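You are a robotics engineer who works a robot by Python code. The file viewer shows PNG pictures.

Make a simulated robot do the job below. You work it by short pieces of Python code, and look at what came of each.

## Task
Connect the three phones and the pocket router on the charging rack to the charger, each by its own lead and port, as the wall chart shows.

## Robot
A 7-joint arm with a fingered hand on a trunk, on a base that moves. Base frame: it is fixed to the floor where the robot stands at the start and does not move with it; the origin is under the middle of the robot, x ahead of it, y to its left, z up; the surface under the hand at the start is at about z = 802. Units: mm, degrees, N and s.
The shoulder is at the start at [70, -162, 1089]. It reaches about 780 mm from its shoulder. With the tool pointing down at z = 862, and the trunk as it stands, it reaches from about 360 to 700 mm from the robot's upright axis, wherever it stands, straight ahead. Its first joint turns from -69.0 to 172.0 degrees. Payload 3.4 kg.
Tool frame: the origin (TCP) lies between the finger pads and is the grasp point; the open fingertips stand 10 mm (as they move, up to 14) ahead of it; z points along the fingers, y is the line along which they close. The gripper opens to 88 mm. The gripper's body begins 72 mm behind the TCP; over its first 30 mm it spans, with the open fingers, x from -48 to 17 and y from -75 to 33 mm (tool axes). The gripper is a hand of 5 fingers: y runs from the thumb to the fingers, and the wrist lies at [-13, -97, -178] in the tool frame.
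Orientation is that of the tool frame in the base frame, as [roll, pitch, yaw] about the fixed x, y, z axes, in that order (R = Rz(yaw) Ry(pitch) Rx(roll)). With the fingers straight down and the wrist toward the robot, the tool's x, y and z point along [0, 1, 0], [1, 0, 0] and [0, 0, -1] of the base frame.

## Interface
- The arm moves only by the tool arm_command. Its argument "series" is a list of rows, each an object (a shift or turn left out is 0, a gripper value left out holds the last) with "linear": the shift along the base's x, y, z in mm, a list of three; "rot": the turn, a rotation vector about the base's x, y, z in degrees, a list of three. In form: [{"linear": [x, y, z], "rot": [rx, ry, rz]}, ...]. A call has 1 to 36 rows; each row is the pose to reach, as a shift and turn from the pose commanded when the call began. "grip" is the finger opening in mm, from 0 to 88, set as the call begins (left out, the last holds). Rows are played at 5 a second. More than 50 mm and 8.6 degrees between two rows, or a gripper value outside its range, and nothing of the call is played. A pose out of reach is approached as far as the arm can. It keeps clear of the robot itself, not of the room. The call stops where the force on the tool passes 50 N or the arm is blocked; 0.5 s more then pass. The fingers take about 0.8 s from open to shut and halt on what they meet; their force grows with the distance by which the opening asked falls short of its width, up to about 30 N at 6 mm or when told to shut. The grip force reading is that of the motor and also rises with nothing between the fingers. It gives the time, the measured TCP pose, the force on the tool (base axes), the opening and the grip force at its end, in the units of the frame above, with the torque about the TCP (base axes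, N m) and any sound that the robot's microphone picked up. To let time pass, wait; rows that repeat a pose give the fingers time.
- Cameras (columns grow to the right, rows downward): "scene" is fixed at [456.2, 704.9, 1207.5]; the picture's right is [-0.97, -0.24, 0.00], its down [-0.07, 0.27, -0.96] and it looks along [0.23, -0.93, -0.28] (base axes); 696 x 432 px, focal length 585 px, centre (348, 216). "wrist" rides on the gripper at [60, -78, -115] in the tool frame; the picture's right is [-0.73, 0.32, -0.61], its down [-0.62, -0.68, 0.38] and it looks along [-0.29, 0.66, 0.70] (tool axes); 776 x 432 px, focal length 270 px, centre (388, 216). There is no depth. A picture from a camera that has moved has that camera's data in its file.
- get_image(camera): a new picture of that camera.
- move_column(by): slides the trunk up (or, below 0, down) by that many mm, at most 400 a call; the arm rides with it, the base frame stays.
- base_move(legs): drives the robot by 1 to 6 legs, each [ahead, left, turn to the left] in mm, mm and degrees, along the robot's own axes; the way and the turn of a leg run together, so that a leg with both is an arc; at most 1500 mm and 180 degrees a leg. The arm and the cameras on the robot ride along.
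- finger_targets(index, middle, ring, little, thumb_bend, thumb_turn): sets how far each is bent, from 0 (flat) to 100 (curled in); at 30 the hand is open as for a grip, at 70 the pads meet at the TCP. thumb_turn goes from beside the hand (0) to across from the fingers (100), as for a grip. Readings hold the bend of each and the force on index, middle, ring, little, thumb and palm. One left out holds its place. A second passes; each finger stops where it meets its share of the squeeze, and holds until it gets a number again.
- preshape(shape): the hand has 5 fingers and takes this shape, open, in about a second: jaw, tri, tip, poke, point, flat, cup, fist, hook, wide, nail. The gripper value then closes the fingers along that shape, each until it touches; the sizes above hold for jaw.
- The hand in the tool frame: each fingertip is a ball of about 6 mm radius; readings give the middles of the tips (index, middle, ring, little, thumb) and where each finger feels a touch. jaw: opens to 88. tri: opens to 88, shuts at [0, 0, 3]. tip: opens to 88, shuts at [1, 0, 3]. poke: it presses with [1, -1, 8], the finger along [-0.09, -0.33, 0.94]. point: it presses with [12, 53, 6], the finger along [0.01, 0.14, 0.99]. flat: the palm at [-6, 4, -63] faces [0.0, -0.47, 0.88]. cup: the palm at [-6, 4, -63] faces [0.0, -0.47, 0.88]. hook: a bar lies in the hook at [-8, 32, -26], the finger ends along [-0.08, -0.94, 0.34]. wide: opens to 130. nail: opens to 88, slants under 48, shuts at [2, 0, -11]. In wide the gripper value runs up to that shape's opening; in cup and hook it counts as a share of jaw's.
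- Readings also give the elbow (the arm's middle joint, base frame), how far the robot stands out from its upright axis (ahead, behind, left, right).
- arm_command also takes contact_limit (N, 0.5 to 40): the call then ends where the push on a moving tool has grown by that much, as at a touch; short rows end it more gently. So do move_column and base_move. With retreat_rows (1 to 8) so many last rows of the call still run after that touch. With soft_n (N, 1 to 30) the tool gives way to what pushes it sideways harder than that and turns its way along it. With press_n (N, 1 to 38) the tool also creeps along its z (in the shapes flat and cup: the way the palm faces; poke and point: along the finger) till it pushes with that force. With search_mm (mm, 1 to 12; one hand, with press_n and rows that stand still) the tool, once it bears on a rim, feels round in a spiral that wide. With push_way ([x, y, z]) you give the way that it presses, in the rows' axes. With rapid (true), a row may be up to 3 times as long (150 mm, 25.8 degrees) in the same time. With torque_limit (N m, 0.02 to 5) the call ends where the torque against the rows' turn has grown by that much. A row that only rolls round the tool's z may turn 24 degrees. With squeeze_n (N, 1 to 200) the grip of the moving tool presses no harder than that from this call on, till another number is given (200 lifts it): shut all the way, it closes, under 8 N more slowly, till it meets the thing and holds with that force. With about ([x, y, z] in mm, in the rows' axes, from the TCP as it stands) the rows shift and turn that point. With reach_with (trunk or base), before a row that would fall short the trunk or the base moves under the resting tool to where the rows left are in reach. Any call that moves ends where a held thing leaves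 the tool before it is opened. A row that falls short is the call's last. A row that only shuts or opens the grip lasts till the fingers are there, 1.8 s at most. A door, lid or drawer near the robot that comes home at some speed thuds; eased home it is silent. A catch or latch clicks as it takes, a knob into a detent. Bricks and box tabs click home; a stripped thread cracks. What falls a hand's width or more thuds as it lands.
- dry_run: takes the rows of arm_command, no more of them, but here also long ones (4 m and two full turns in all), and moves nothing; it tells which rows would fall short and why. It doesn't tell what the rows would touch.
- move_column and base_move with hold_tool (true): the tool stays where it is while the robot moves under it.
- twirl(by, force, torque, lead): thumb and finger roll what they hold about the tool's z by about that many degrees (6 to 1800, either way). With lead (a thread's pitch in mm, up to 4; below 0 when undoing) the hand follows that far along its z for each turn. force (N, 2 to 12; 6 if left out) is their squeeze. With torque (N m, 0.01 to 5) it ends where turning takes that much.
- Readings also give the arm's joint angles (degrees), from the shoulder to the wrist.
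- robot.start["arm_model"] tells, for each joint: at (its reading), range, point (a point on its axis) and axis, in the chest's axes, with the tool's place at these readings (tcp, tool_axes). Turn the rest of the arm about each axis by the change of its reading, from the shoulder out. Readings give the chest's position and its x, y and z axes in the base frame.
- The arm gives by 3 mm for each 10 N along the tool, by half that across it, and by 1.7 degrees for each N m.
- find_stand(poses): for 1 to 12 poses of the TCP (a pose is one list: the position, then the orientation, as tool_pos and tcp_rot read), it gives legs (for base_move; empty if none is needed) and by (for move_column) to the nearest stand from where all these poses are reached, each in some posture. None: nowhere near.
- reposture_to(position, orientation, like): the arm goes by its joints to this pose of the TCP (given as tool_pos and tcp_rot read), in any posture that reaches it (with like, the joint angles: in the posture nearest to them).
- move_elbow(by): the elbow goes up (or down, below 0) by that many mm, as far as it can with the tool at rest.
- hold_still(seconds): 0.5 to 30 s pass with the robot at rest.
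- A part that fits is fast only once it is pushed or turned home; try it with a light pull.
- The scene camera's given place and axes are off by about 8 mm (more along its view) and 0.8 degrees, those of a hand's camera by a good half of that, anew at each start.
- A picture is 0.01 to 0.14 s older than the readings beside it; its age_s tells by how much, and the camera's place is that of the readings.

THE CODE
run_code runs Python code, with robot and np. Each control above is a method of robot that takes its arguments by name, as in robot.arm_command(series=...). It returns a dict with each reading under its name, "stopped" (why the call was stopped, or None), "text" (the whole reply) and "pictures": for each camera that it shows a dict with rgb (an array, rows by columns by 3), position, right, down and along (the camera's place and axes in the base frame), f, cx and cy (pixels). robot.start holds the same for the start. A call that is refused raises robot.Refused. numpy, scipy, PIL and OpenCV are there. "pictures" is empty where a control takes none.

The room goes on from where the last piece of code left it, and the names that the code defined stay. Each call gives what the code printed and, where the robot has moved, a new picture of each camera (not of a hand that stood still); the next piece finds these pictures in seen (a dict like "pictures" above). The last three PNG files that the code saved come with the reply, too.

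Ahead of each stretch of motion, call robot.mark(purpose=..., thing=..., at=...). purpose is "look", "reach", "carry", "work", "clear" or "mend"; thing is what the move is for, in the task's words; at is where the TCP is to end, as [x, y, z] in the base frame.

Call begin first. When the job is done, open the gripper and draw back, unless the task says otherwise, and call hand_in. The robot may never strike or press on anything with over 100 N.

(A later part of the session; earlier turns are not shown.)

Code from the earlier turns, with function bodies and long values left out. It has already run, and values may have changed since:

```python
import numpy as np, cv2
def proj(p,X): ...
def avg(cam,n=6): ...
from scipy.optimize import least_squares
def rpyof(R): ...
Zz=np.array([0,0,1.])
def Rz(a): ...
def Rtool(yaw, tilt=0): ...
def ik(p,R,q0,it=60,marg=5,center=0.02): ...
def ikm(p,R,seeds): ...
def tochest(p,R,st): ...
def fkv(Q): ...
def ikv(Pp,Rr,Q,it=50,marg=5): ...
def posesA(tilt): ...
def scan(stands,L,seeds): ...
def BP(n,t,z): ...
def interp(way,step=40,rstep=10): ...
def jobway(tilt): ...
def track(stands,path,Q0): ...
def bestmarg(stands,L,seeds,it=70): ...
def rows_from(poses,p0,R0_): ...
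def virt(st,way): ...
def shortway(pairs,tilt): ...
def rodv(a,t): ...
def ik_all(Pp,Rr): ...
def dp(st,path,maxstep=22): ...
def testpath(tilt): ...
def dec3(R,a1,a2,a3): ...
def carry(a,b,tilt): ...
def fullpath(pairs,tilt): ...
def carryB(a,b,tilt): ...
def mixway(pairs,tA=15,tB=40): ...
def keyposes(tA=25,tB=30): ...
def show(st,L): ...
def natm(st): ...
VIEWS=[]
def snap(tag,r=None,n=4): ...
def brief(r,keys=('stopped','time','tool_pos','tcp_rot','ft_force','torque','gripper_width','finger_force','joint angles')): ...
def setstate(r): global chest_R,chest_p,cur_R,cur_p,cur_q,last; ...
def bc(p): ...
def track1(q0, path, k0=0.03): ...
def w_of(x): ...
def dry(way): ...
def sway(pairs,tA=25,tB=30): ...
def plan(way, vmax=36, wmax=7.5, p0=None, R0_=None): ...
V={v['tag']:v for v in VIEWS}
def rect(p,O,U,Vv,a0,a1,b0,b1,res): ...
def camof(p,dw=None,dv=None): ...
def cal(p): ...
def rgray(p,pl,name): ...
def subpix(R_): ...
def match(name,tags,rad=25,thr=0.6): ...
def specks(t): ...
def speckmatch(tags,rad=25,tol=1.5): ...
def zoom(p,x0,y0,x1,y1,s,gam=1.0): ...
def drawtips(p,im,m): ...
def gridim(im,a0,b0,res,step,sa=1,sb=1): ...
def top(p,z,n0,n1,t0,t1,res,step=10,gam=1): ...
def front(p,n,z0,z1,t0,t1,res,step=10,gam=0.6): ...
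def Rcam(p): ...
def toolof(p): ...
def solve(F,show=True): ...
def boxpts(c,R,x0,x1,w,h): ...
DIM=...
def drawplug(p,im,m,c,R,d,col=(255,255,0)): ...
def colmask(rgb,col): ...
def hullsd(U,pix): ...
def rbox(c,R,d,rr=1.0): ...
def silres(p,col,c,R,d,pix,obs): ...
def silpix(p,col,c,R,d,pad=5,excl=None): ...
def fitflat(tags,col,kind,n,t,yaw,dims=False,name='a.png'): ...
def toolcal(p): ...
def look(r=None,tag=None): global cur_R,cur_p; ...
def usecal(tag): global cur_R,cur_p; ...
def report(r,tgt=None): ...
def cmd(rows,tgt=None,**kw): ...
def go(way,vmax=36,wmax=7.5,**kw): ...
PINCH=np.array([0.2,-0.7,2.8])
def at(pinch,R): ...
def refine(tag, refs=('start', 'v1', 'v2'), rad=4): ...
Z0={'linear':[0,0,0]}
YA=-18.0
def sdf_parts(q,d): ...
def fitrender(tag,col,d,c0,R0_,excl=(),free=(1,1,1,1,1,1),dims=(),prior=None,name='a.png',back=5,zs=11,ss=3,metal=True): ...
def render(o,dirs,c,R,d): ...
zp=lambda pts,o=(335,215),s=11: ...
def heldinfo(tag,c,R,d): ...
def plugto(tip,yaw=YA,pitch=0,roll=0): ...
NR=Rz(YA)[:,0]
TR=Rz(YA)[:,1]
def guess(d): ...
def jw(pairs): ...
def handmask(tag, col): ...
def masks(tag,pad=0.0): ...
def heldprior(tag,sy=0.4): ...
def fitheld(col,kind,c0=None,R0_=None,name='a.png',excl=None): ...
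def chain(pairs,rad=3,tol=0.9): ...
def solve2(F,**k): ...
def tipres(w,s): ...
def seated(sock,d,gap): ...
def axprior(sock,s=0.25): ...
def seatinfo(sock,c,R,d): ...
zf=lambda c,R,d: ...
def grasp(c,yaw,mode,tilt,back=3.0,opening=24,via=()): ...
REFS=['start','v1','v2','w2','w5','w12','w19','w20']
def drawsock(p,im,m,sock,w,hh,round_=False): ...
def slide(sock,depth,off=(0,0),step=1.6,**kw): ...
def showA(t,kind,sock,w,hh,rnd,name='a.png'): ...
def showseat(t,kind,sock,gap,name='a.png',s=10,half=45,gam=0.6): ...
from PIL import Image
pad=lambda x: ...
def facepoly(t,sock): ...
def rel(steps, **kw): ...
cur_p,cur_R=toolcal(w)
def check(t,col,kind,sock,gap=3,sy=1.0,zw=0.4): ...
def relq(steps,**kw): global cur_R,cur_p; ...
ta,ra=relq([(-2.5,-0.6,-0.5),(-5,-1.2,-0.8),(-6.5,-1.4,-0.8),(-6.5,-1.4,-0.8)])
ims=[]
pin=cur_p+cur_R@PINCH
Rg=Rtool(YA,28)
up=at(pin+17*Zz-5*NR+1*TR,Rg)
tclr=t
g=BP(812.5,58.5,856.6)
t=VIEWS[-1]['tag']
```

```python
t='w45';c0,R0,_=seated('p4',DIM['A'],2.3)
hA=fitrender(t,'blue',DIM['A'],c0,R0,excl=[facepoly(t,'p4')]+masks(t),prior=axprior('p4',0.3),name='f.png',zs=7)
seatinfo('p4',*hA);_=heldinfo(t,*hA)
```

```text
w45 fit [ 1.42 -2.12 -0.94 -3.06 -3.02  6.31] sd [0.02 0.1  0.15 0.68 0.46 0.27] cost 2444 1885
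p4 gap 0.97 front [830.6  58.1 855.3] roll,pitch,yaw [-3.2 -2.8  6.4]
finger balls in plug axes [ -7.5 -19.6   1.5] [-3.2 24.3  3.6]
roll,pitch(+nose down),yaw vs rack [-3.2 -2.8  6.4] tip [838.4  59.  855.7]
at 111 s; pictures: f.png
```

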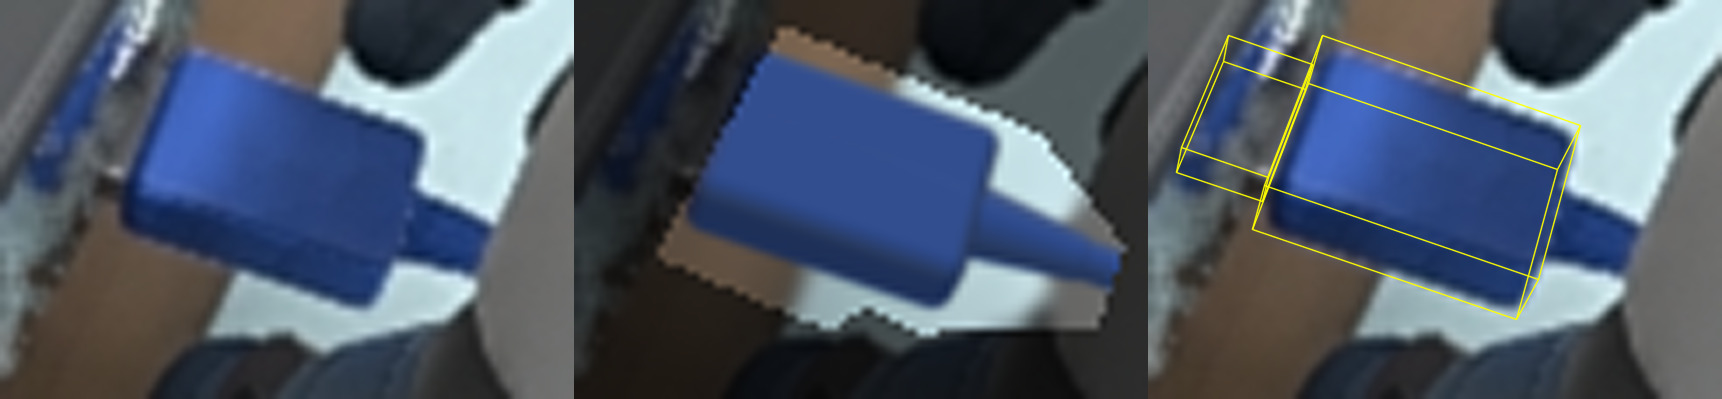

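```python
ta,ra=relq([(0,-1.2,-0.4),(0,-2,-0.8),(0,-2,-0.8)],grip=0,squeeze_n=24)
robot.mark(purpose='work',thing='blue lead, USB-A plug in port 4',at=[float(x) for x in cur_p+2*NR+2*TR])
ta,ra=relq([(1.5,1.2,0.2),(4.5,2.4,0.5),(8,3.0,0.6),(11,3.2,0.6),(12.5,3.2,0.6),(12.5,3.2,0.6)],contact_limit=20)
refine(ta,tuple(REFS));usecal(ta);print(bc(cur_p+cur_R@PINCH))
showseat(ta,'A','p4',0.0,name='a.png')
```

```text
w46 bench [808.5  54.  858.1] F [-0.4 -0.7  0.3] T [ 0.03 -0.    0.01] w 11.6 ff 16.9 [1.9, 0.1, 0.0, 0.1, 1.4, 0.1] stop None t 112.3 q [ -8  13  38  82 -29 -68 116]
    fingertips: [[0.6, 11.1, 4.3], [-7.5, -2.3, -40.2], [-20.7, -5.6, -45.3], [-29.4, -7.5, -52.2], [-0.2, -14.6, 2.0]]
    touch: [[-0.5, 6.3, 3.2], -, -, -, [1.1, -10.2, 3.2]]
    joints allow a turn about the tool's z of: [150.0, -360.0]
w47 bench [816.2  55.9 857.2] F [-13.4  -2.1   1.2] T [ 0.05  0.07 -0.06] w 8.5 ff 23.9 [23.5, 0.1, 0.0, 0.1, 23.2, 0.0] stop None t 113.7 q [ -6  14  38  80 -29 -68 116]
    fingertips: [[0.9, 9.7, 2.9], [-7.8, -3.1, -48.3], [-20.9, -6.1, -54.5], [-30.0, -5.9, -58.5], [-5.2, -10.4, 1.3]]
    touch: [[0.4, 7.0, 2.6], -, -, -, [-4.1, -7.5, 1.0]]
    joints allow a turn about the tool's z of: [150.0, -360.0]
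w47 97 specks [0.15 0.68 0.97] [-0.03  0.03  0.01]
[817.81  57.19 855.8 ]
at 114 s; pictures: scene, wrist, a.png
```

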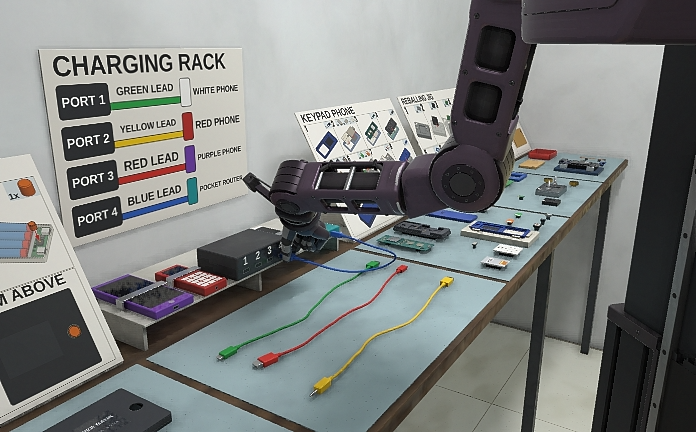

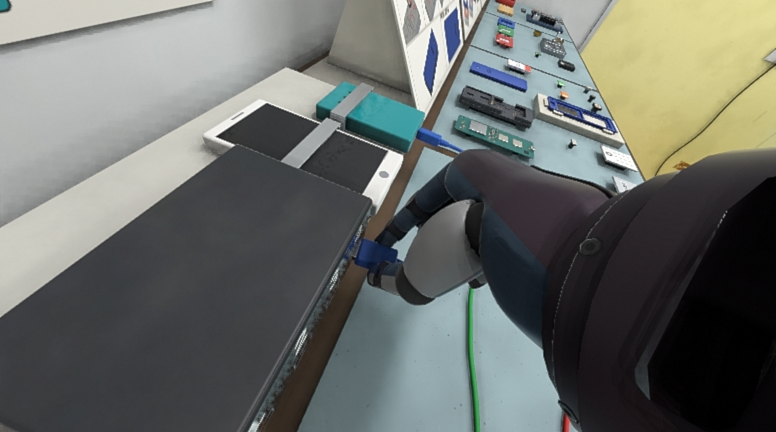

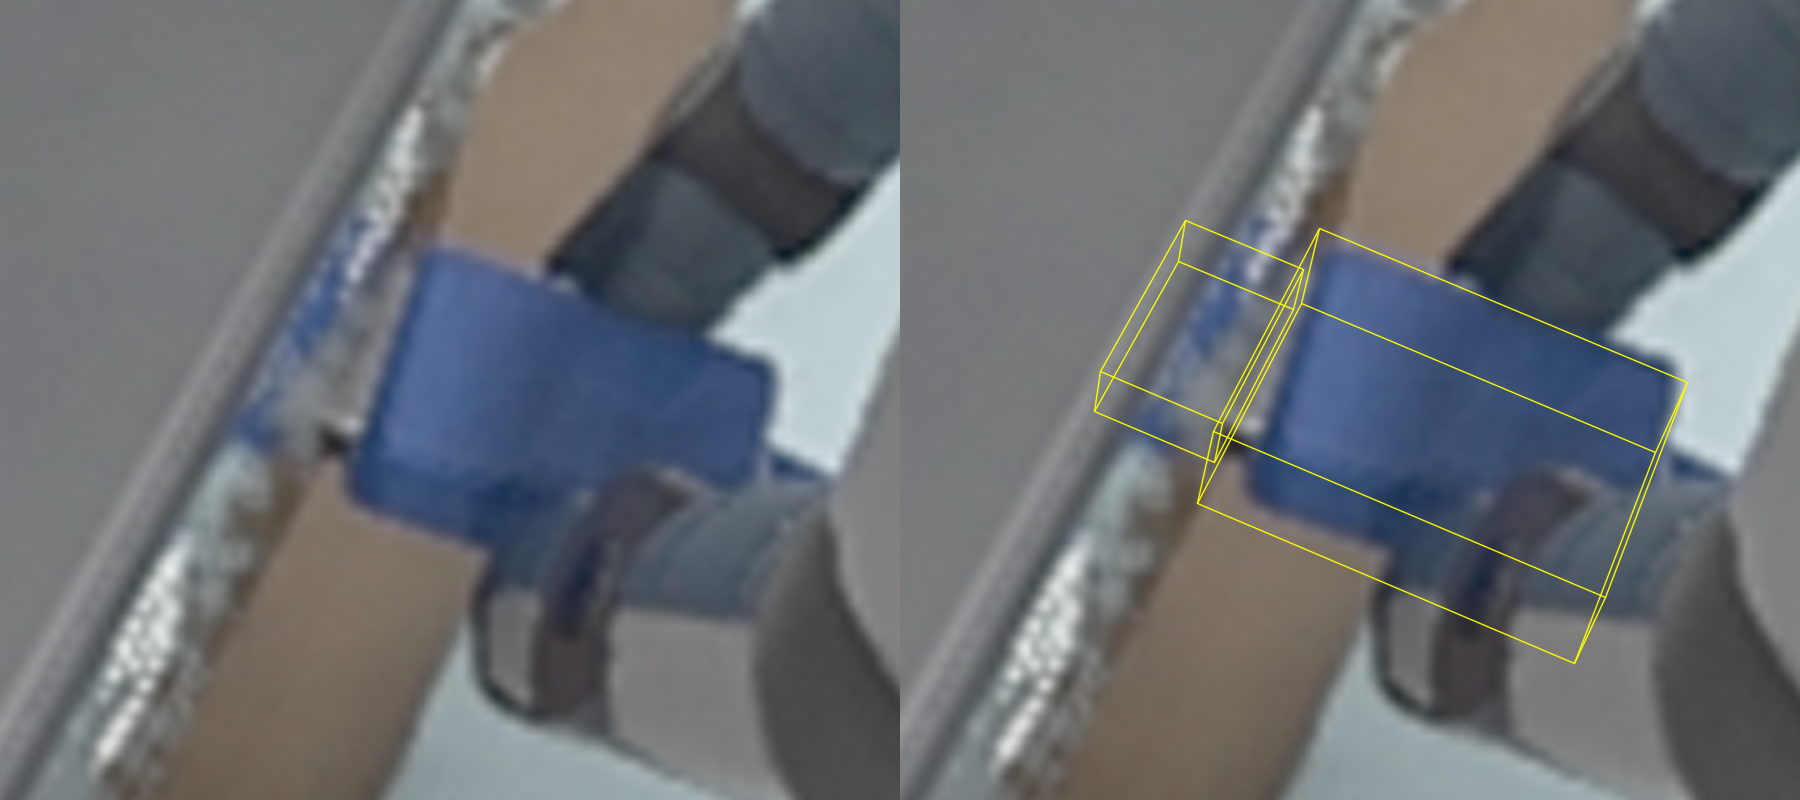

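```python
ta,ra=relq([(0.8,1.6,0.2),(2,3.0,0.4),(3.5,4.0,0.5),(4.5,4.2,0.5),(4.5,4.2,0.5)],contact_limit=10)
refine(ta,tuple(REFS));usecal(ta);print(bc(cur_p+cur_R@PINCH))
showseat(ta,'A','p4',0.0,name='a.png')
```

```text
w48 bench [818.8  59.1 858.2] F [-17.1  -4.1   0.2] T [ 0.01  0.03 -0.05] w 8.9 ff 24.2 [25.5, 0.0, 0.0, 0.0, 20.5, 0.0] stop None t 114.9 q [ -5  14  37  79 -30 -68 116]
    fingertips: [[-0.2, 10.8, 4.2], [-6.7, -2.3, -49.3], [-21.3, -4.3, -55.0], [-30.6, -5.1, -59.6], [-1.8, -11.0, 0.4]]
    touch: [[0.7, 7.8, 3.8], -, -, -, [-1.9, -8.3, 1.3]]
    joints allow a turn about the tool's z of: [150.0, -360.0]
    heard: snap
w48 80 specks [0.77 0.29 0.47] [ 0.   -0.01  0.03]
[821.06  60.06 856.29]
at 115 s; pictures: scene, wrist, a.png
```

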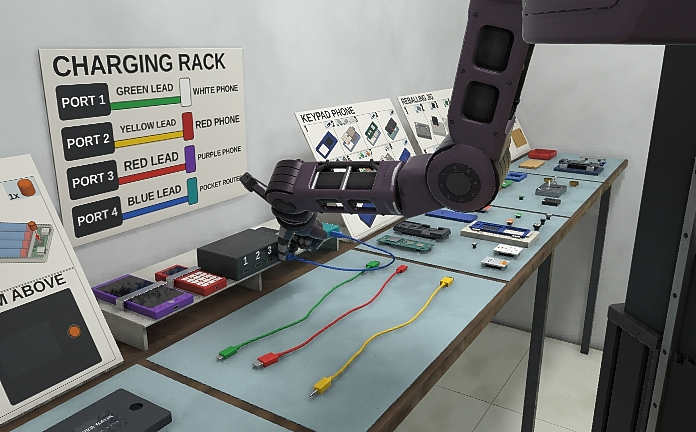

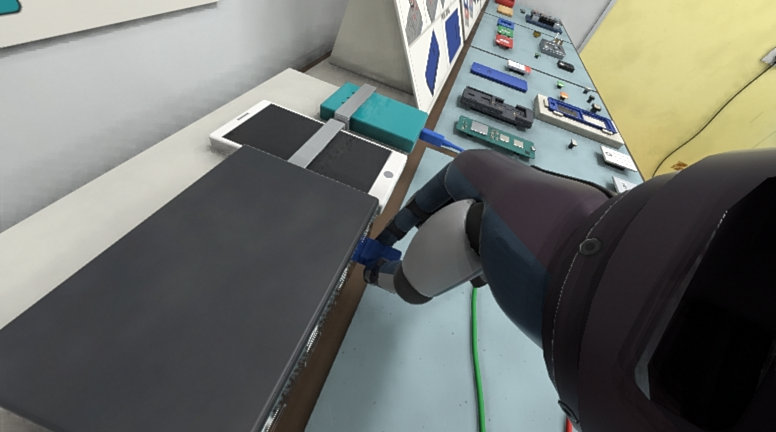

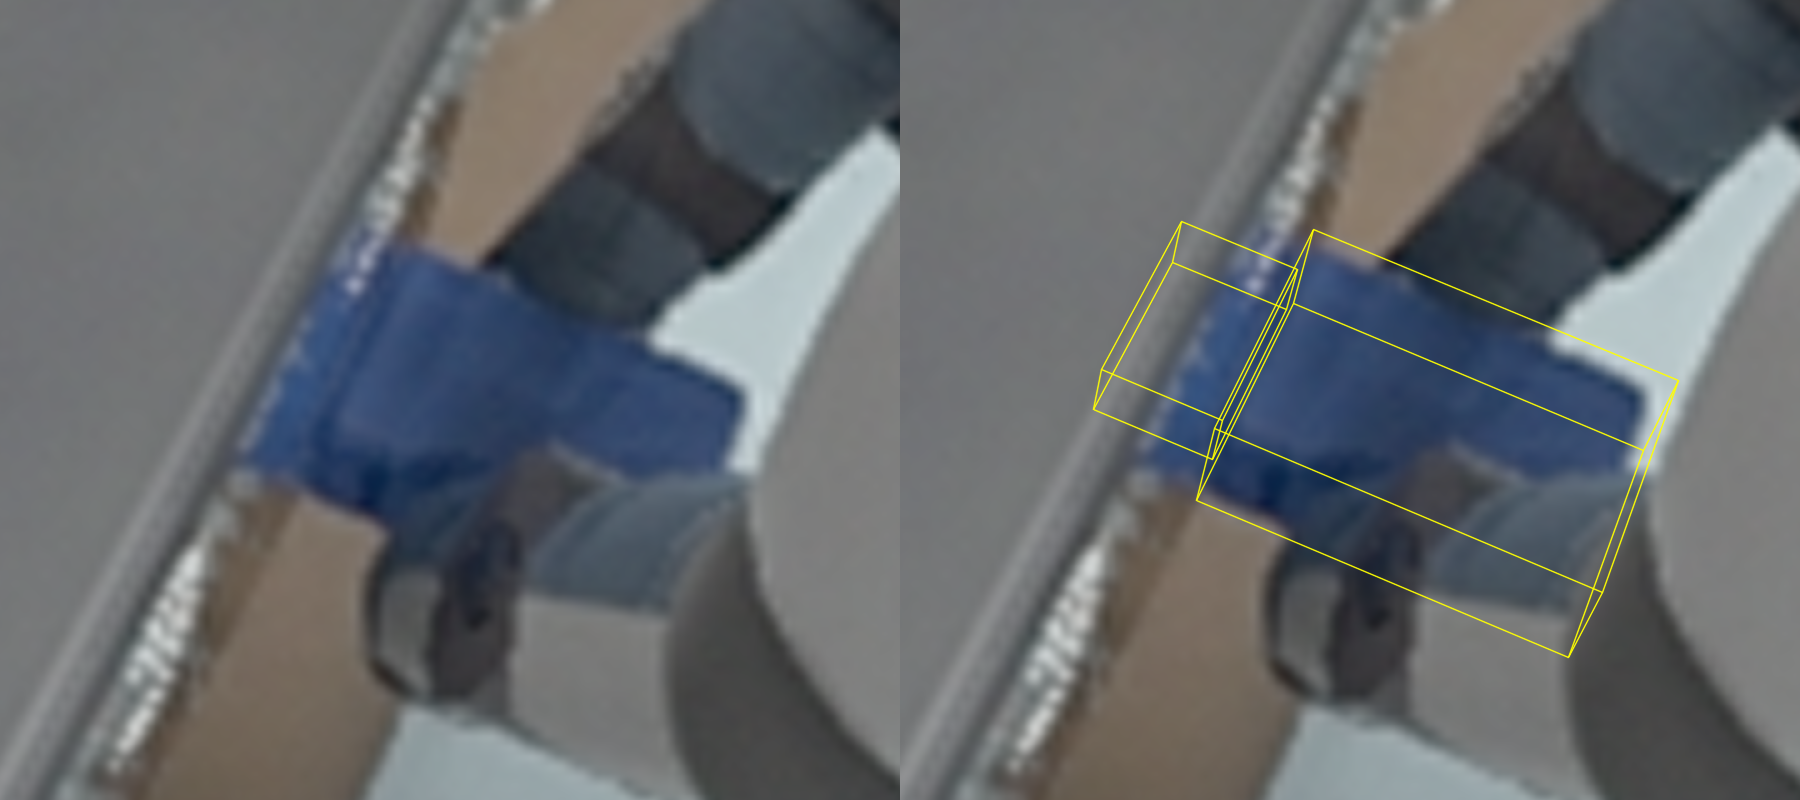

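```python
ta,ra=relq([(-3,-1,0),(-8,-2.6,0),(-13,-3.8,-0.2),(-16.5,-4.4,-0.3),(-16.5,-4.4,-0.3)])
refine(ta,tuple(REFS));usecal(ta);print(bc(cur_p+cur_R@PINCH))
showseat(ta,'A','p4',0.0,name='a.png')
```

```text
w49 bench [812.8  59.1 857.4] F [ 4.8 -1.  -2.5] T [-0.06  0.    0.05] w 9.0 ff 24.0 [20.9, 0.0, 0.0, 0.0, 20.0, 0.0] stop None t 116.0 q [ -7  13  38  82 -30 -68 116]
    fingertips: [[1.2, 10.0, 4.3], [-6.7, -2.3, -49.3], [-21.3, -4.3, -55.0], [-30.6, -5.1, -59.6], [3.1, -12.1, 1.6]]
    touch: [[1.2, 7.4, 4.0], -, -, -, [3.2, -7.4, 2.5]]
    joints allow a turn about the tool's z of: [150.0, -360.0]
w49 90 specks [1.89 0.66 1.29] [ 0.02 -0.02  0.11]
[816.32  60.48 856.3 ]
at 116 s; pictures: scene, wrist, a.png
```

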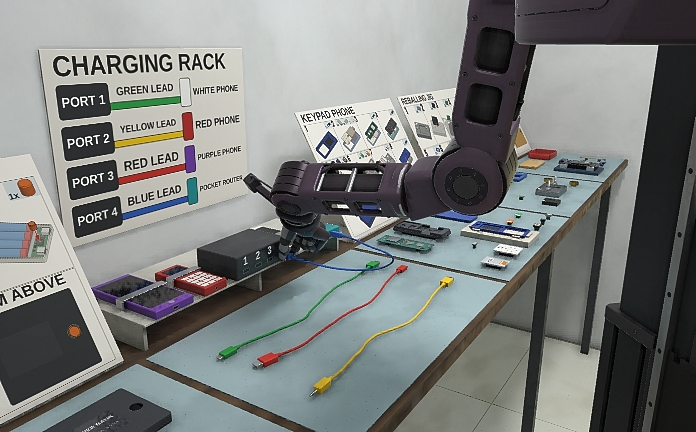

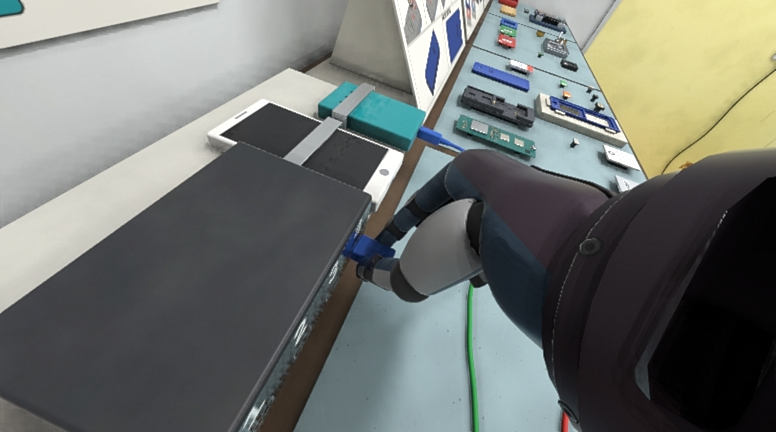

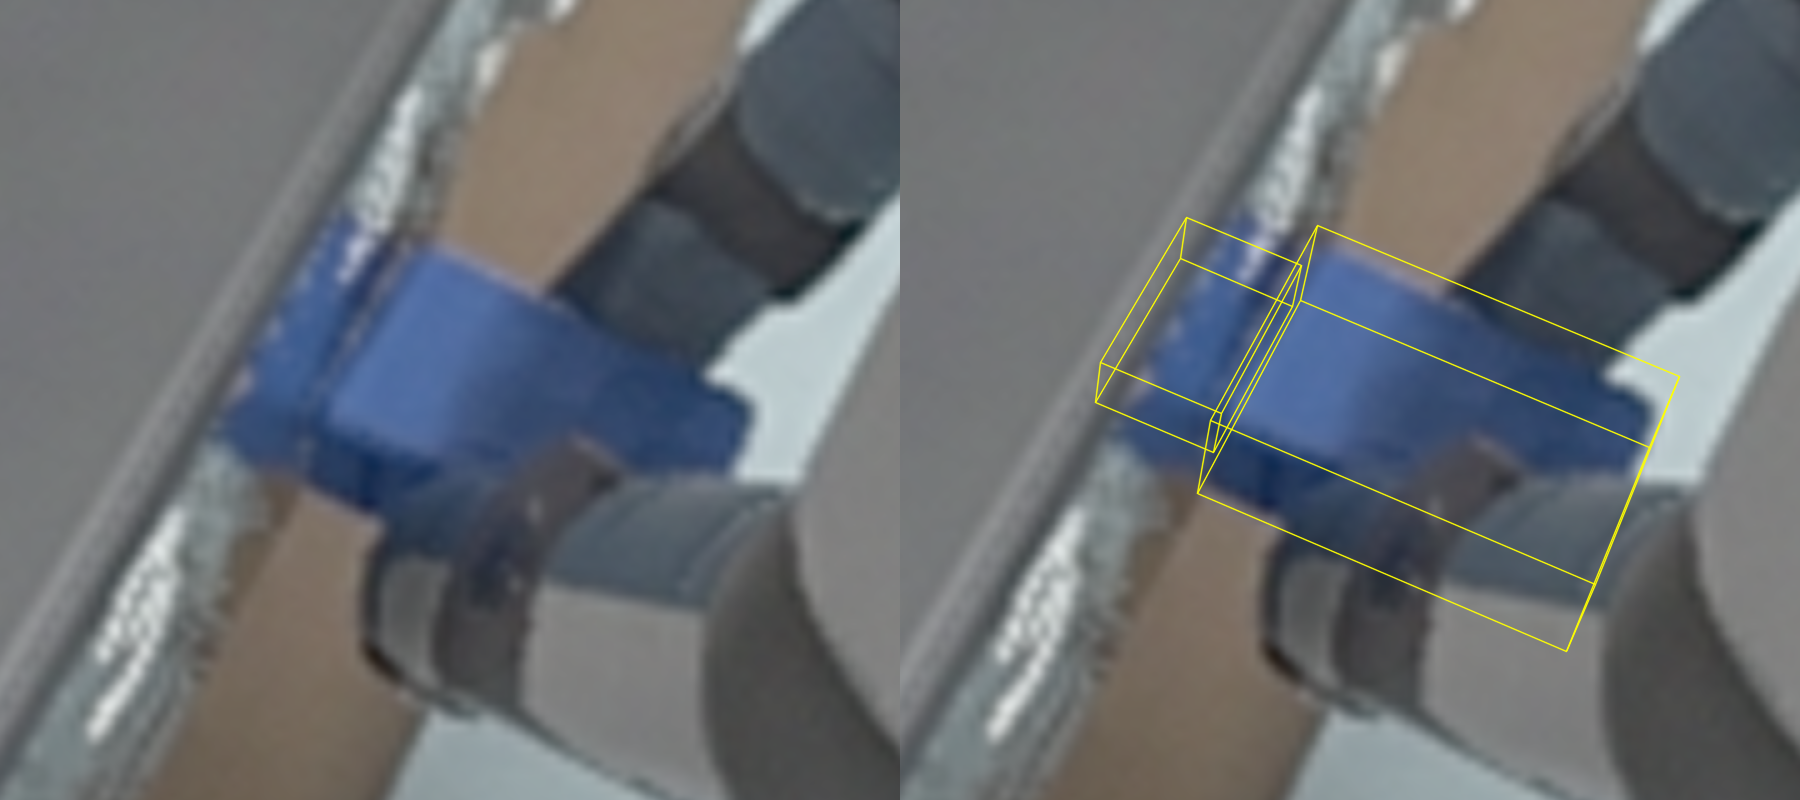

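```python
pin=cur_p+cur_R@PINCH;Rg=Rtool(YA,28)
up=at(BP(803,56,884),Rtool(YA+5,22))
robot.mark(purpose='clear',thing='blue lead, USB-A plug',at=[float(x) for x in up[0]])
r=cmd([Z0]+plan([at(pin+15*Zz-2*NR,Rg),up],vmax=14),up,grip=30)
t=VIEWS[-1]['tag'];refine(t,tuple(REFS));usecal(t)
showseat(t,'A','p4',0.0,name='a.png')
V['sc']=avg('scene',12);V['sc']['tag']='sc'
Image.fromarray(zoom(V['sc'],200,215,470,410,6,0.9)[0].astype(np.uint8)).save('b.png')
```

```text
w50 err [-5.4 -1.4 -1.1] [ 0.1 -0.2 -0.3] bench [796.4  53.8 885.5] F [0.8 0.2 0.6] T [-0.02  0.   -0.01] w 31.7 ff 0.1 [0.0, 0.0, 0.0, 0.0, 0.0, 0.0] stop None t 118.5 q [-10  13  40  92 -23 -75 103]
    fingertips: [[0.3, 21.0, 4.3], [-7.3, -2.9, -39.0], [-21.1, -5.7, -47.4], [-31.4, -6.9, -52.0], [0.9, -22.5, 1.7]]
    joints allow a turn about the tool's z of: [150.0, -360.0]
w50 169 specks [0.91 0.19 0.94] [-0.01 -0.    0.08]
at 119 s; pictures: scene, wrist, a.png, b.png
```

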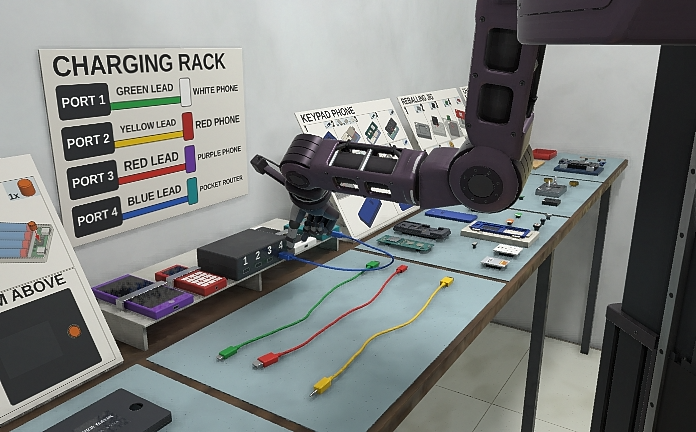

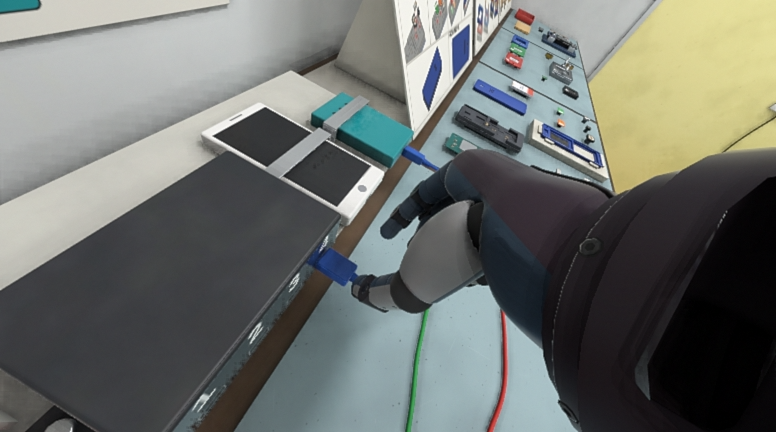

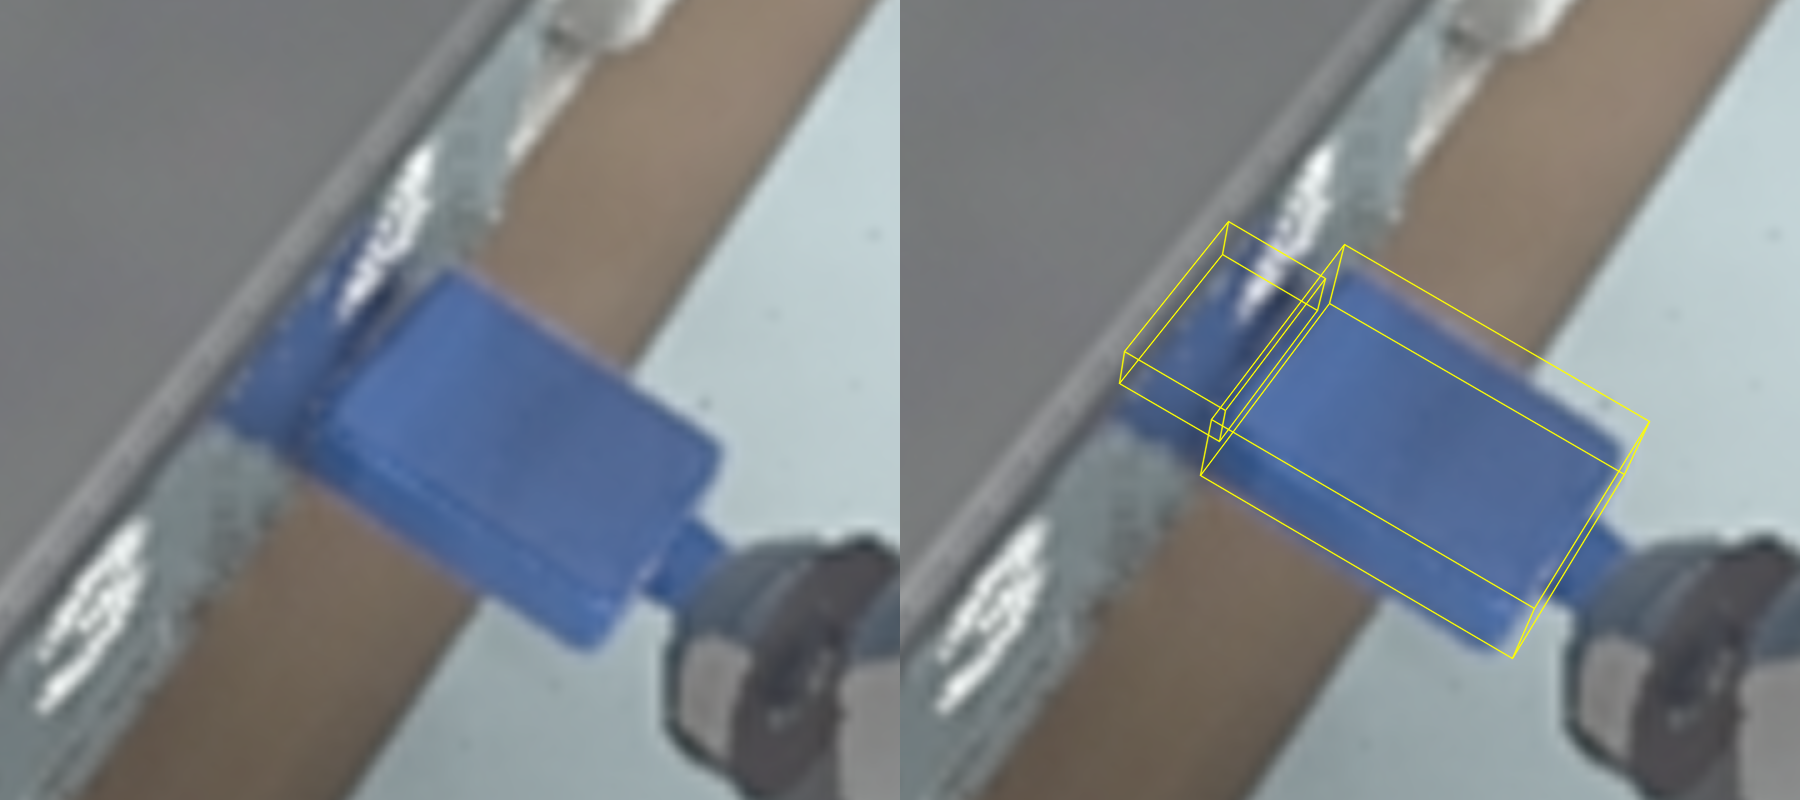

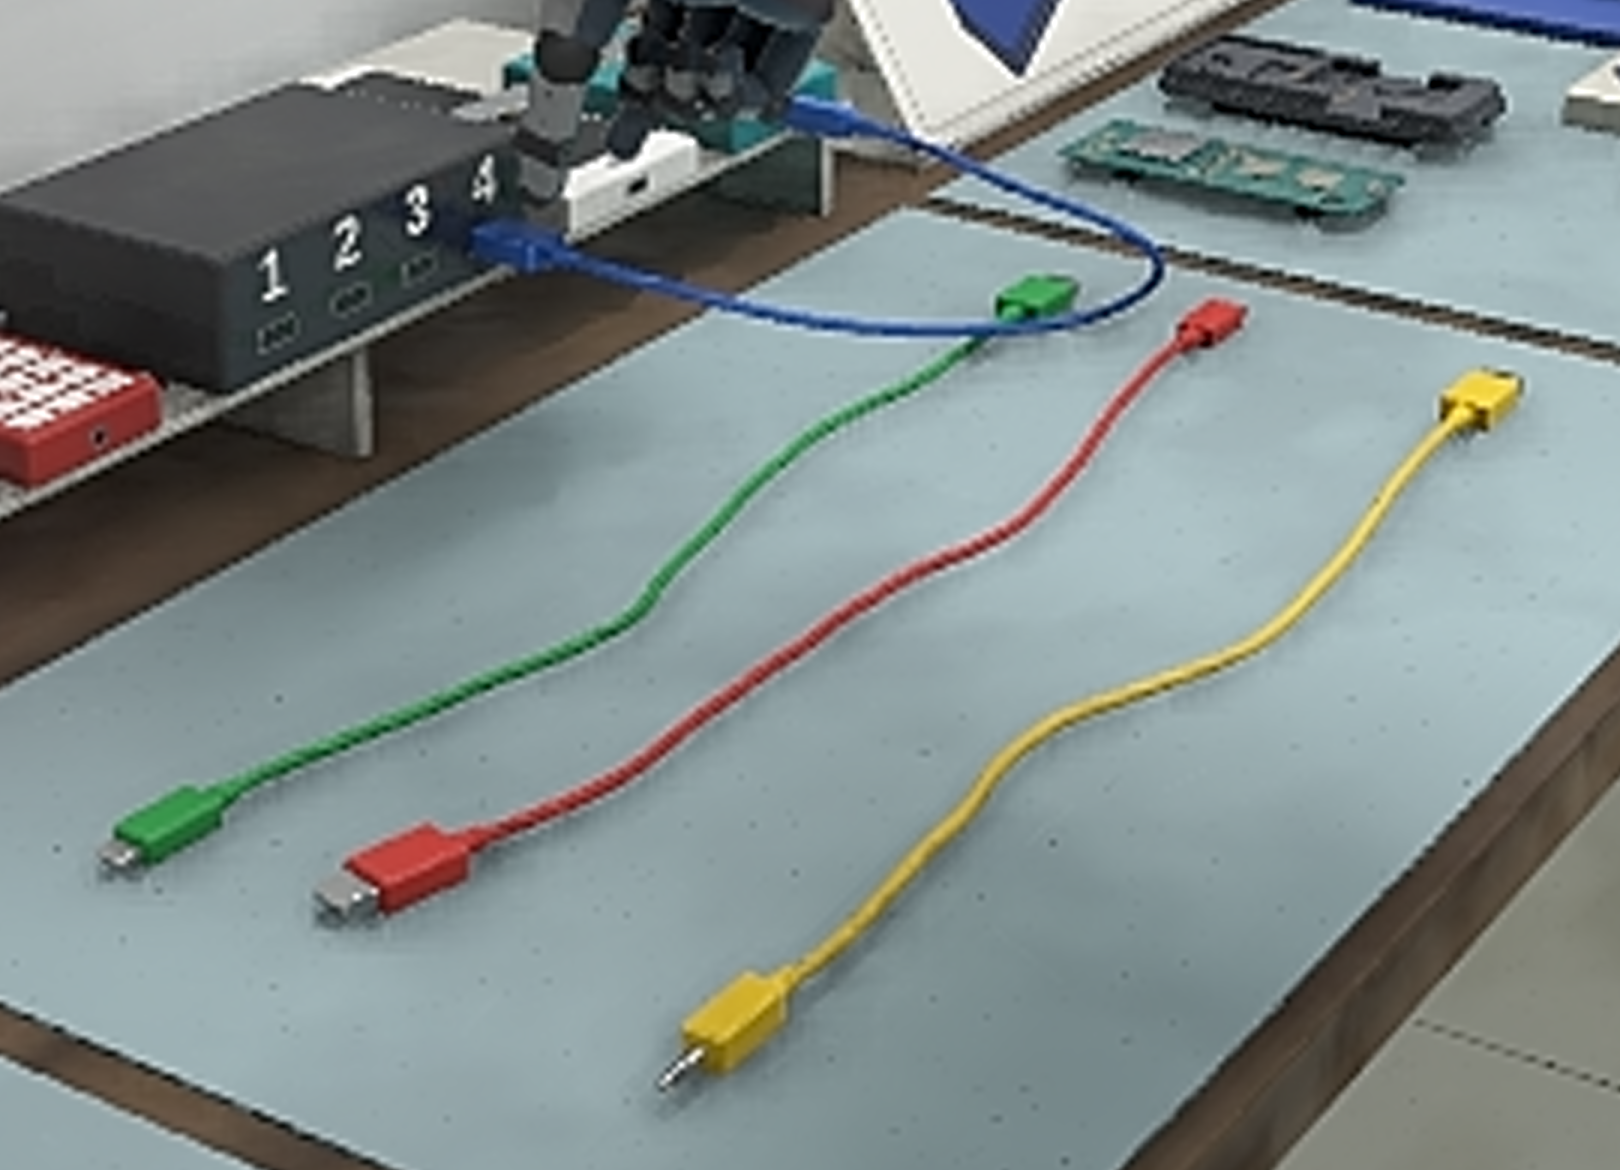

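```python
from scipy.interpolate import CubicSpline
from scipy.spatial import cKDTree
def colpix(p,col):
    a=np.asarray(p['rgb']).astype(float);r_,g_,b_=a[...,0],a[...,1],a[...,2]
    m={'blue':(b_>1.7*r_+5)&(b_>1.35*g_)&(b_>60),'green':(g_>1.6*r_+5)&(g_>1.35*b_),'red':(r_>1.8*g_+10)&(r_>1.8*b_+10),'yellow':(r_>1.9*b_+20)&(g_>1.6*b_+10)}[col]
    y,x=np.nonzero(m);return np.c_[x+.5,y+.5]
def projN(c,X):
    d=X-c['position'];z=d@c['along'];return np.c_[c['f']*(d@c['right'])/z+c['cx'],c['f']*(d@c['down'])/z+c['cy']],z
def cablefit(col,tags,ctrl,fix=(0,1,-2,-1),rad=14):
    ctrl=np.array(ctrl,float);fr=[i for i in range(len(ctrl)) if i not in [f%len(ctrl) for f in fix]]
    def curve(C,n=300):
        s=np.r_[0,np.cumsum(np.linalg.norm(np.diff(ctrl,axis=0),axis=1))];return CubicSpline(s,C)(np.linspace(0,s[-1],n))
    tob=lambda Y:np.array([BP(*y) for y in Y])
    O=BP(0,0,0);M=np.array([BP(1,0,0)-O,BP(0,1,0)-O,BP(0,0,1)-O])
    C=ctrl.copy()
    for rr in(rad*2.5,rad,rad/2):
        D=[]
        for g in tags:
            c=cal(V[g]);P=colpix(V[g],col);U,z=projN(c,curve(C)[12:-12]@M+O);dd,ii=cKDTree(U).query(P);k=(dd*z[ii]/c['f']<rr)&(ii>0)&(ii<len(U)-1);D.append((c,P[k][::2]))
        def fun(x):
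            C2=C.copy();C2[fr]=x.reshape(-1,3);Y=curve(C2,900);X=Y@M+O;out=[]
            for c,P in D:
                U,z=projN(c,X);dd,ii=cKDTree(U).query(P);out.append(dd*z[ii]/c['f']/np.sqrt(max(len(P),1)/100))
            return np.r_[np.concatenate(out),0.25*np.diff(C2,3,axis=0).ravel(),0.03*(C2-ctrl).ravel()]
        x=least_squares(fun,C[fr].ravel(),loss='soft_l1',f_scale=2,diff_step=3e-4,max_nfev=25).x;C[fr]=x.reshape(-1,3)
    Y=curve(C);print(C.round(0),'len',np.linalg.norm(np.diff(Y,axis=0),axis=1).sum().round())
    ims=[]
    for g in tags:
        im=np.clip(V[g]['rgb'],0,255).astype(np.uint8).copy();U,z=projN(cal(V[g]),Y@M+O)
        for u in U[::4][z[::4]>0]:cv2.circle(im,(int(u[0]),int(u[1])),1,(255,255,0),-1)
        ims.append(cv2.resize(im,(776,432)))
    if len(ims)%2:ims.append(ims[0]*0)
    Image.fromarray(np.vstack([np.hstack(ims[i:i+2]) for i in range(0,len(ims),2)])).save('a.png');return Y
YBLUE=cablefit('blue',['sc','w44','w43','w37'],[(807,59,855.6),(795,59,855.4),(755,53,851),(715,38,845),(683,10,840),(672,-25,838),(685,-58,838),(715,-82,841),(755,-94,846),(795,-97.5,850),(807,-97.8,850.9)])
```

```text
[[807.  59. 856.]
 [795.  59. 855.]
 [743.  62. 854.]
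 [653.  54. 865.]
 [644.  32. 887.]
 [727.  -7. 911.]
 [670. -95. 931.]
 [776. -33. 935.]
 [758. -43. 921.]
 [795. -98. 850.]
 [807. -98. 851.]] len 716.0
at 119 s; pictures: a.png
```

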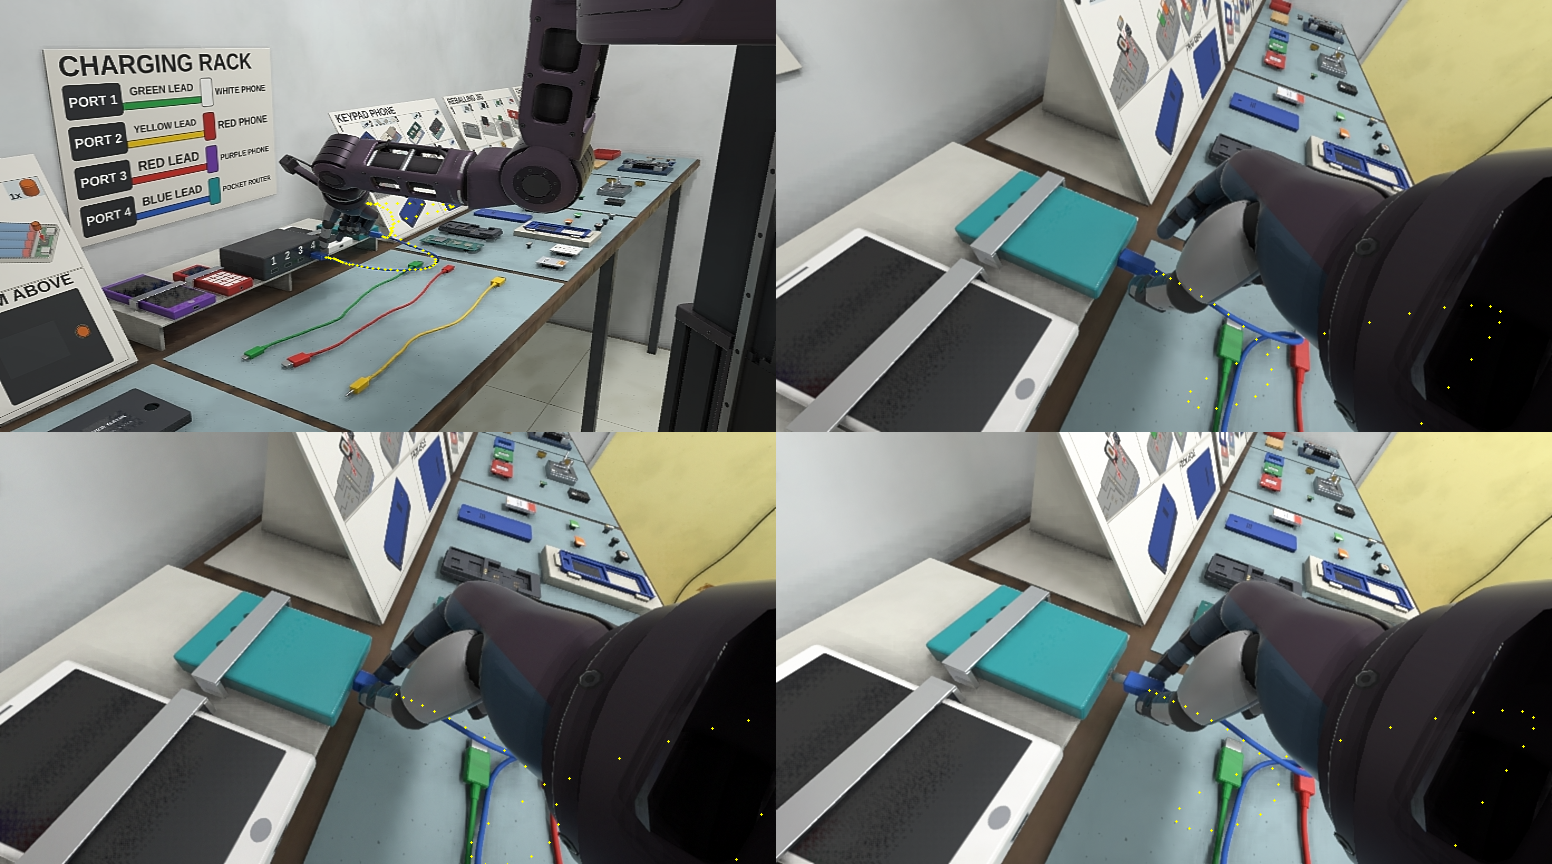

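```python
def rayof(c,u):
    d=c['along']+c['right']*(u[0]-c['cx'])/c['f']+c['down']*(u[1]-c['cy'])/c['f'];return d/np.linalg.norm(d)
def raytri(pts,tags,col,zr=(803,880)):
    c=cal(V['sc'])
    for u in pts:
        d=rayof(c,u);zs=np.arange(zr[0],zr[1],0.25);X=c['position']+np.outer((zs-c['position'][2])/d[2],d);out=[]
        for g in tags:
            U,z=projN(cal(V[g]),X);P=colpix(V[g],col);dd,_=cKDTree(P).query(U);k=(dd<0.8)&(z>0)
            from scipy.ndimage import label
            L_,n_=label(k);out.append([bc(X[L_==i+1].mean(0)).round().astype(int).tolist() for i in range(n_)])
        print(np.round(u),out)
pts=[(200+x/6,215+y/6) for x,y in [(620,275),(720,305),(820,322),(920,332),(1000,330),(1080,320),(1130,300),(1160,268),(1140,238),(1080,208),(1000,178),(930,148)]]
raytri(pts,['w44','w43','w49','w50'],'blue')
```

```text
[303. 261.] [[], [], [], []]
[320. 266.] [[], [], [], []]
[337. 269.] [[], [], [], []]
[353. 270.] [[], [], [], []]
[367. 270.] [[[728, -59, 810]], [[728, -58, 810]], [], []]
[380. 268.] [[[719, -93, 804]], [[719, -93, 804]], [], []]
[388. 265.] [[[710, -108, 807]], [[710, -108, 807]], [], []]
[393. 260.] [[[699, -108, 820], [697, -103, 822]], [], [], []]
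[390. 255.] [[[704, -103, 831], [701, -98, 833]], [], [], []]
[380. 250.] [[[719, -92, 841]], [], [], []]
[367. 245.] [[[748, -91, 846], [738, -74, 853]], [[747, -91, 846], [739, -77, 852]], [], []]
[355. 240.] [[[749, -50, 867]], [[751, -55, 865]], [[811, -153, 826], [790, -118, 840], [785, -109, 844]], []]
at 119 s; pictures: none, as the robot has not moved
```

```python
def dryp(way):
    r=robot.dry_run(series=rows_from([at(BP(*w[0]),Rtool(w[1],w[2])) for w in way],cur_p,cur_R));print(r['text'].split('fingertips')[0][:900]);print('--')
print('A green');dryp([((770,-40,900),-60,25),((735,-135,860),-108,25),((735,-135,812),-108,25),((735,-85,811),-108,25),((660,-70,840),-100,25),((660,80,870),-50,25),((800,149,858),-18,25)])
print('A red');dryp([((740,-40,900),-60,25),((680,-100,860),-108,25),((680,-97,811),-108,25),((660,80,880),-50,25),((800,296,852),-18,25)])
print('A yel');dryp([((700,-40,900),-60,25),((587,-90,860),-108,25),((587,-89,811),-108,25),((660,80,900),-50,25),((800,119,858),-18,25)])
print('B green');dryp([((770,-40,900),25,0),((735,-135,860),72,-25),((735,-135,812),72,-25),((735,-85,811),72,-25),((660,-70,840),80,-25),((660,80,870),130,-25),((800,149,858),162,-25)])
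```

```text
A green
would fall short: row 2, 3, 4 (row 2: joint 6 at its end (1 is at the shoulder); short by 24.0 mm and 11.0 degrees; another posture of the arm reaches the last pose; with reach_with the robot looks for a place from which the rows are in reach)

--
A red
would fall short: row 3 (row 3: joint 7 at its end (1 is at the shoulder); short by 8.0 mm and 0.0 degrees; another posture of the arm reaches the last pose; with reach_with the robot looks for a place from which the rows are in reach)

--
A yel
every row is in reach

--
B green
every row is in reach

--
at 119 s; pictures: scene, wrist
```

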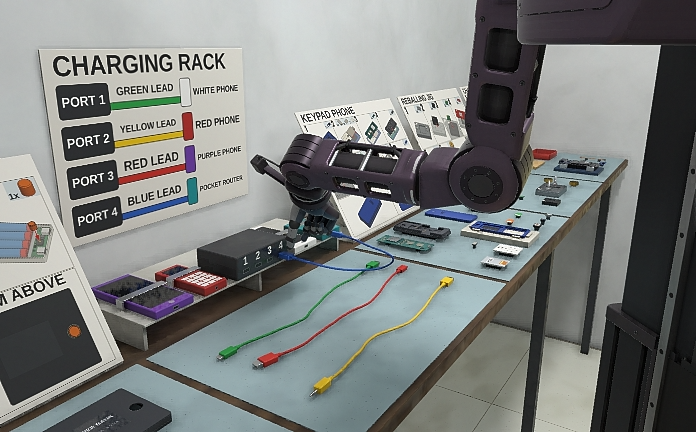

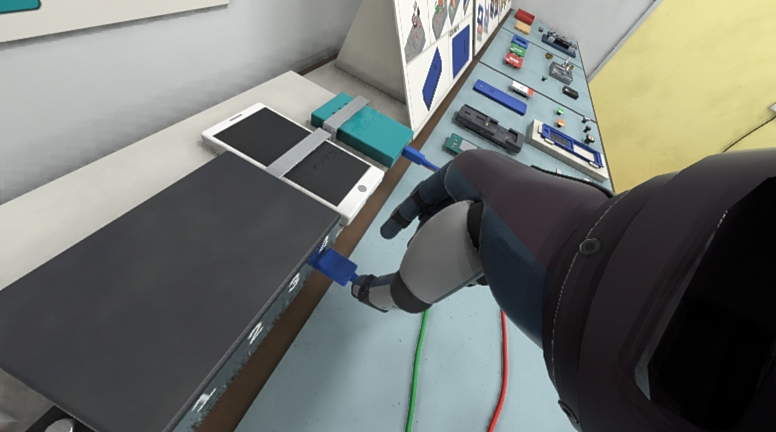

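```python
Rg=Rtool(72,-25)
robot.mark(purpose='reach',thing='green lead, USB-A plug',at=[float(x) for x in at(BP(735,-85,810.5),Rg)[0]])
r=go([at(BP(765,-35,900),Rtool(25,0)),at(BP(740,-125,885),Rtool(64,-20)),at(BP(736,-138,832),Rg)],vmax=32,wmax=7.5,grip=26)
t=VIEWS[-1]['tag'];refine(t,tuple(REFS));usecal(t);print(bc(cur_p+cur_R@PINCH))
Image.fromarray(np.clip(V[t]['rgb'],0,255).astype(np.uint8)).resize((1552,864),Image.BICUBIC).save('a.png')
```

```text
w51 err [-0.6 -1.9 -0.9] [-0.1 -0.1  0.2] bench [ 736.1 -138.9  833.7] F [ 0.4  0.6 -0.2] T [ 0.01 -0.01  0.02] w 25.9 ff 0.0 [0.0, 0.0, 0.0, 0.1, 0.1, 0.0] stop None t 122.4 q [-43  34  32  66   9 -21  29]
    fingertips: [[-0.1, 18.5, 3.1], [-7.3, -2.9, -39.0], [-21.0, -6.1, -46.6], [-30.2, -7.4, -52.4], [0.1, -20.8, 1.6]]
    joints allow a turn about the tool's z of: [110.0, -70.0]
w51 366 specks [-0.49  0.53  1.57] [ 0.02 -0.01  0.06]
[ 735.05 -139.24  832.62]
at 122 s; pictures: scene, wrist, a.png
```

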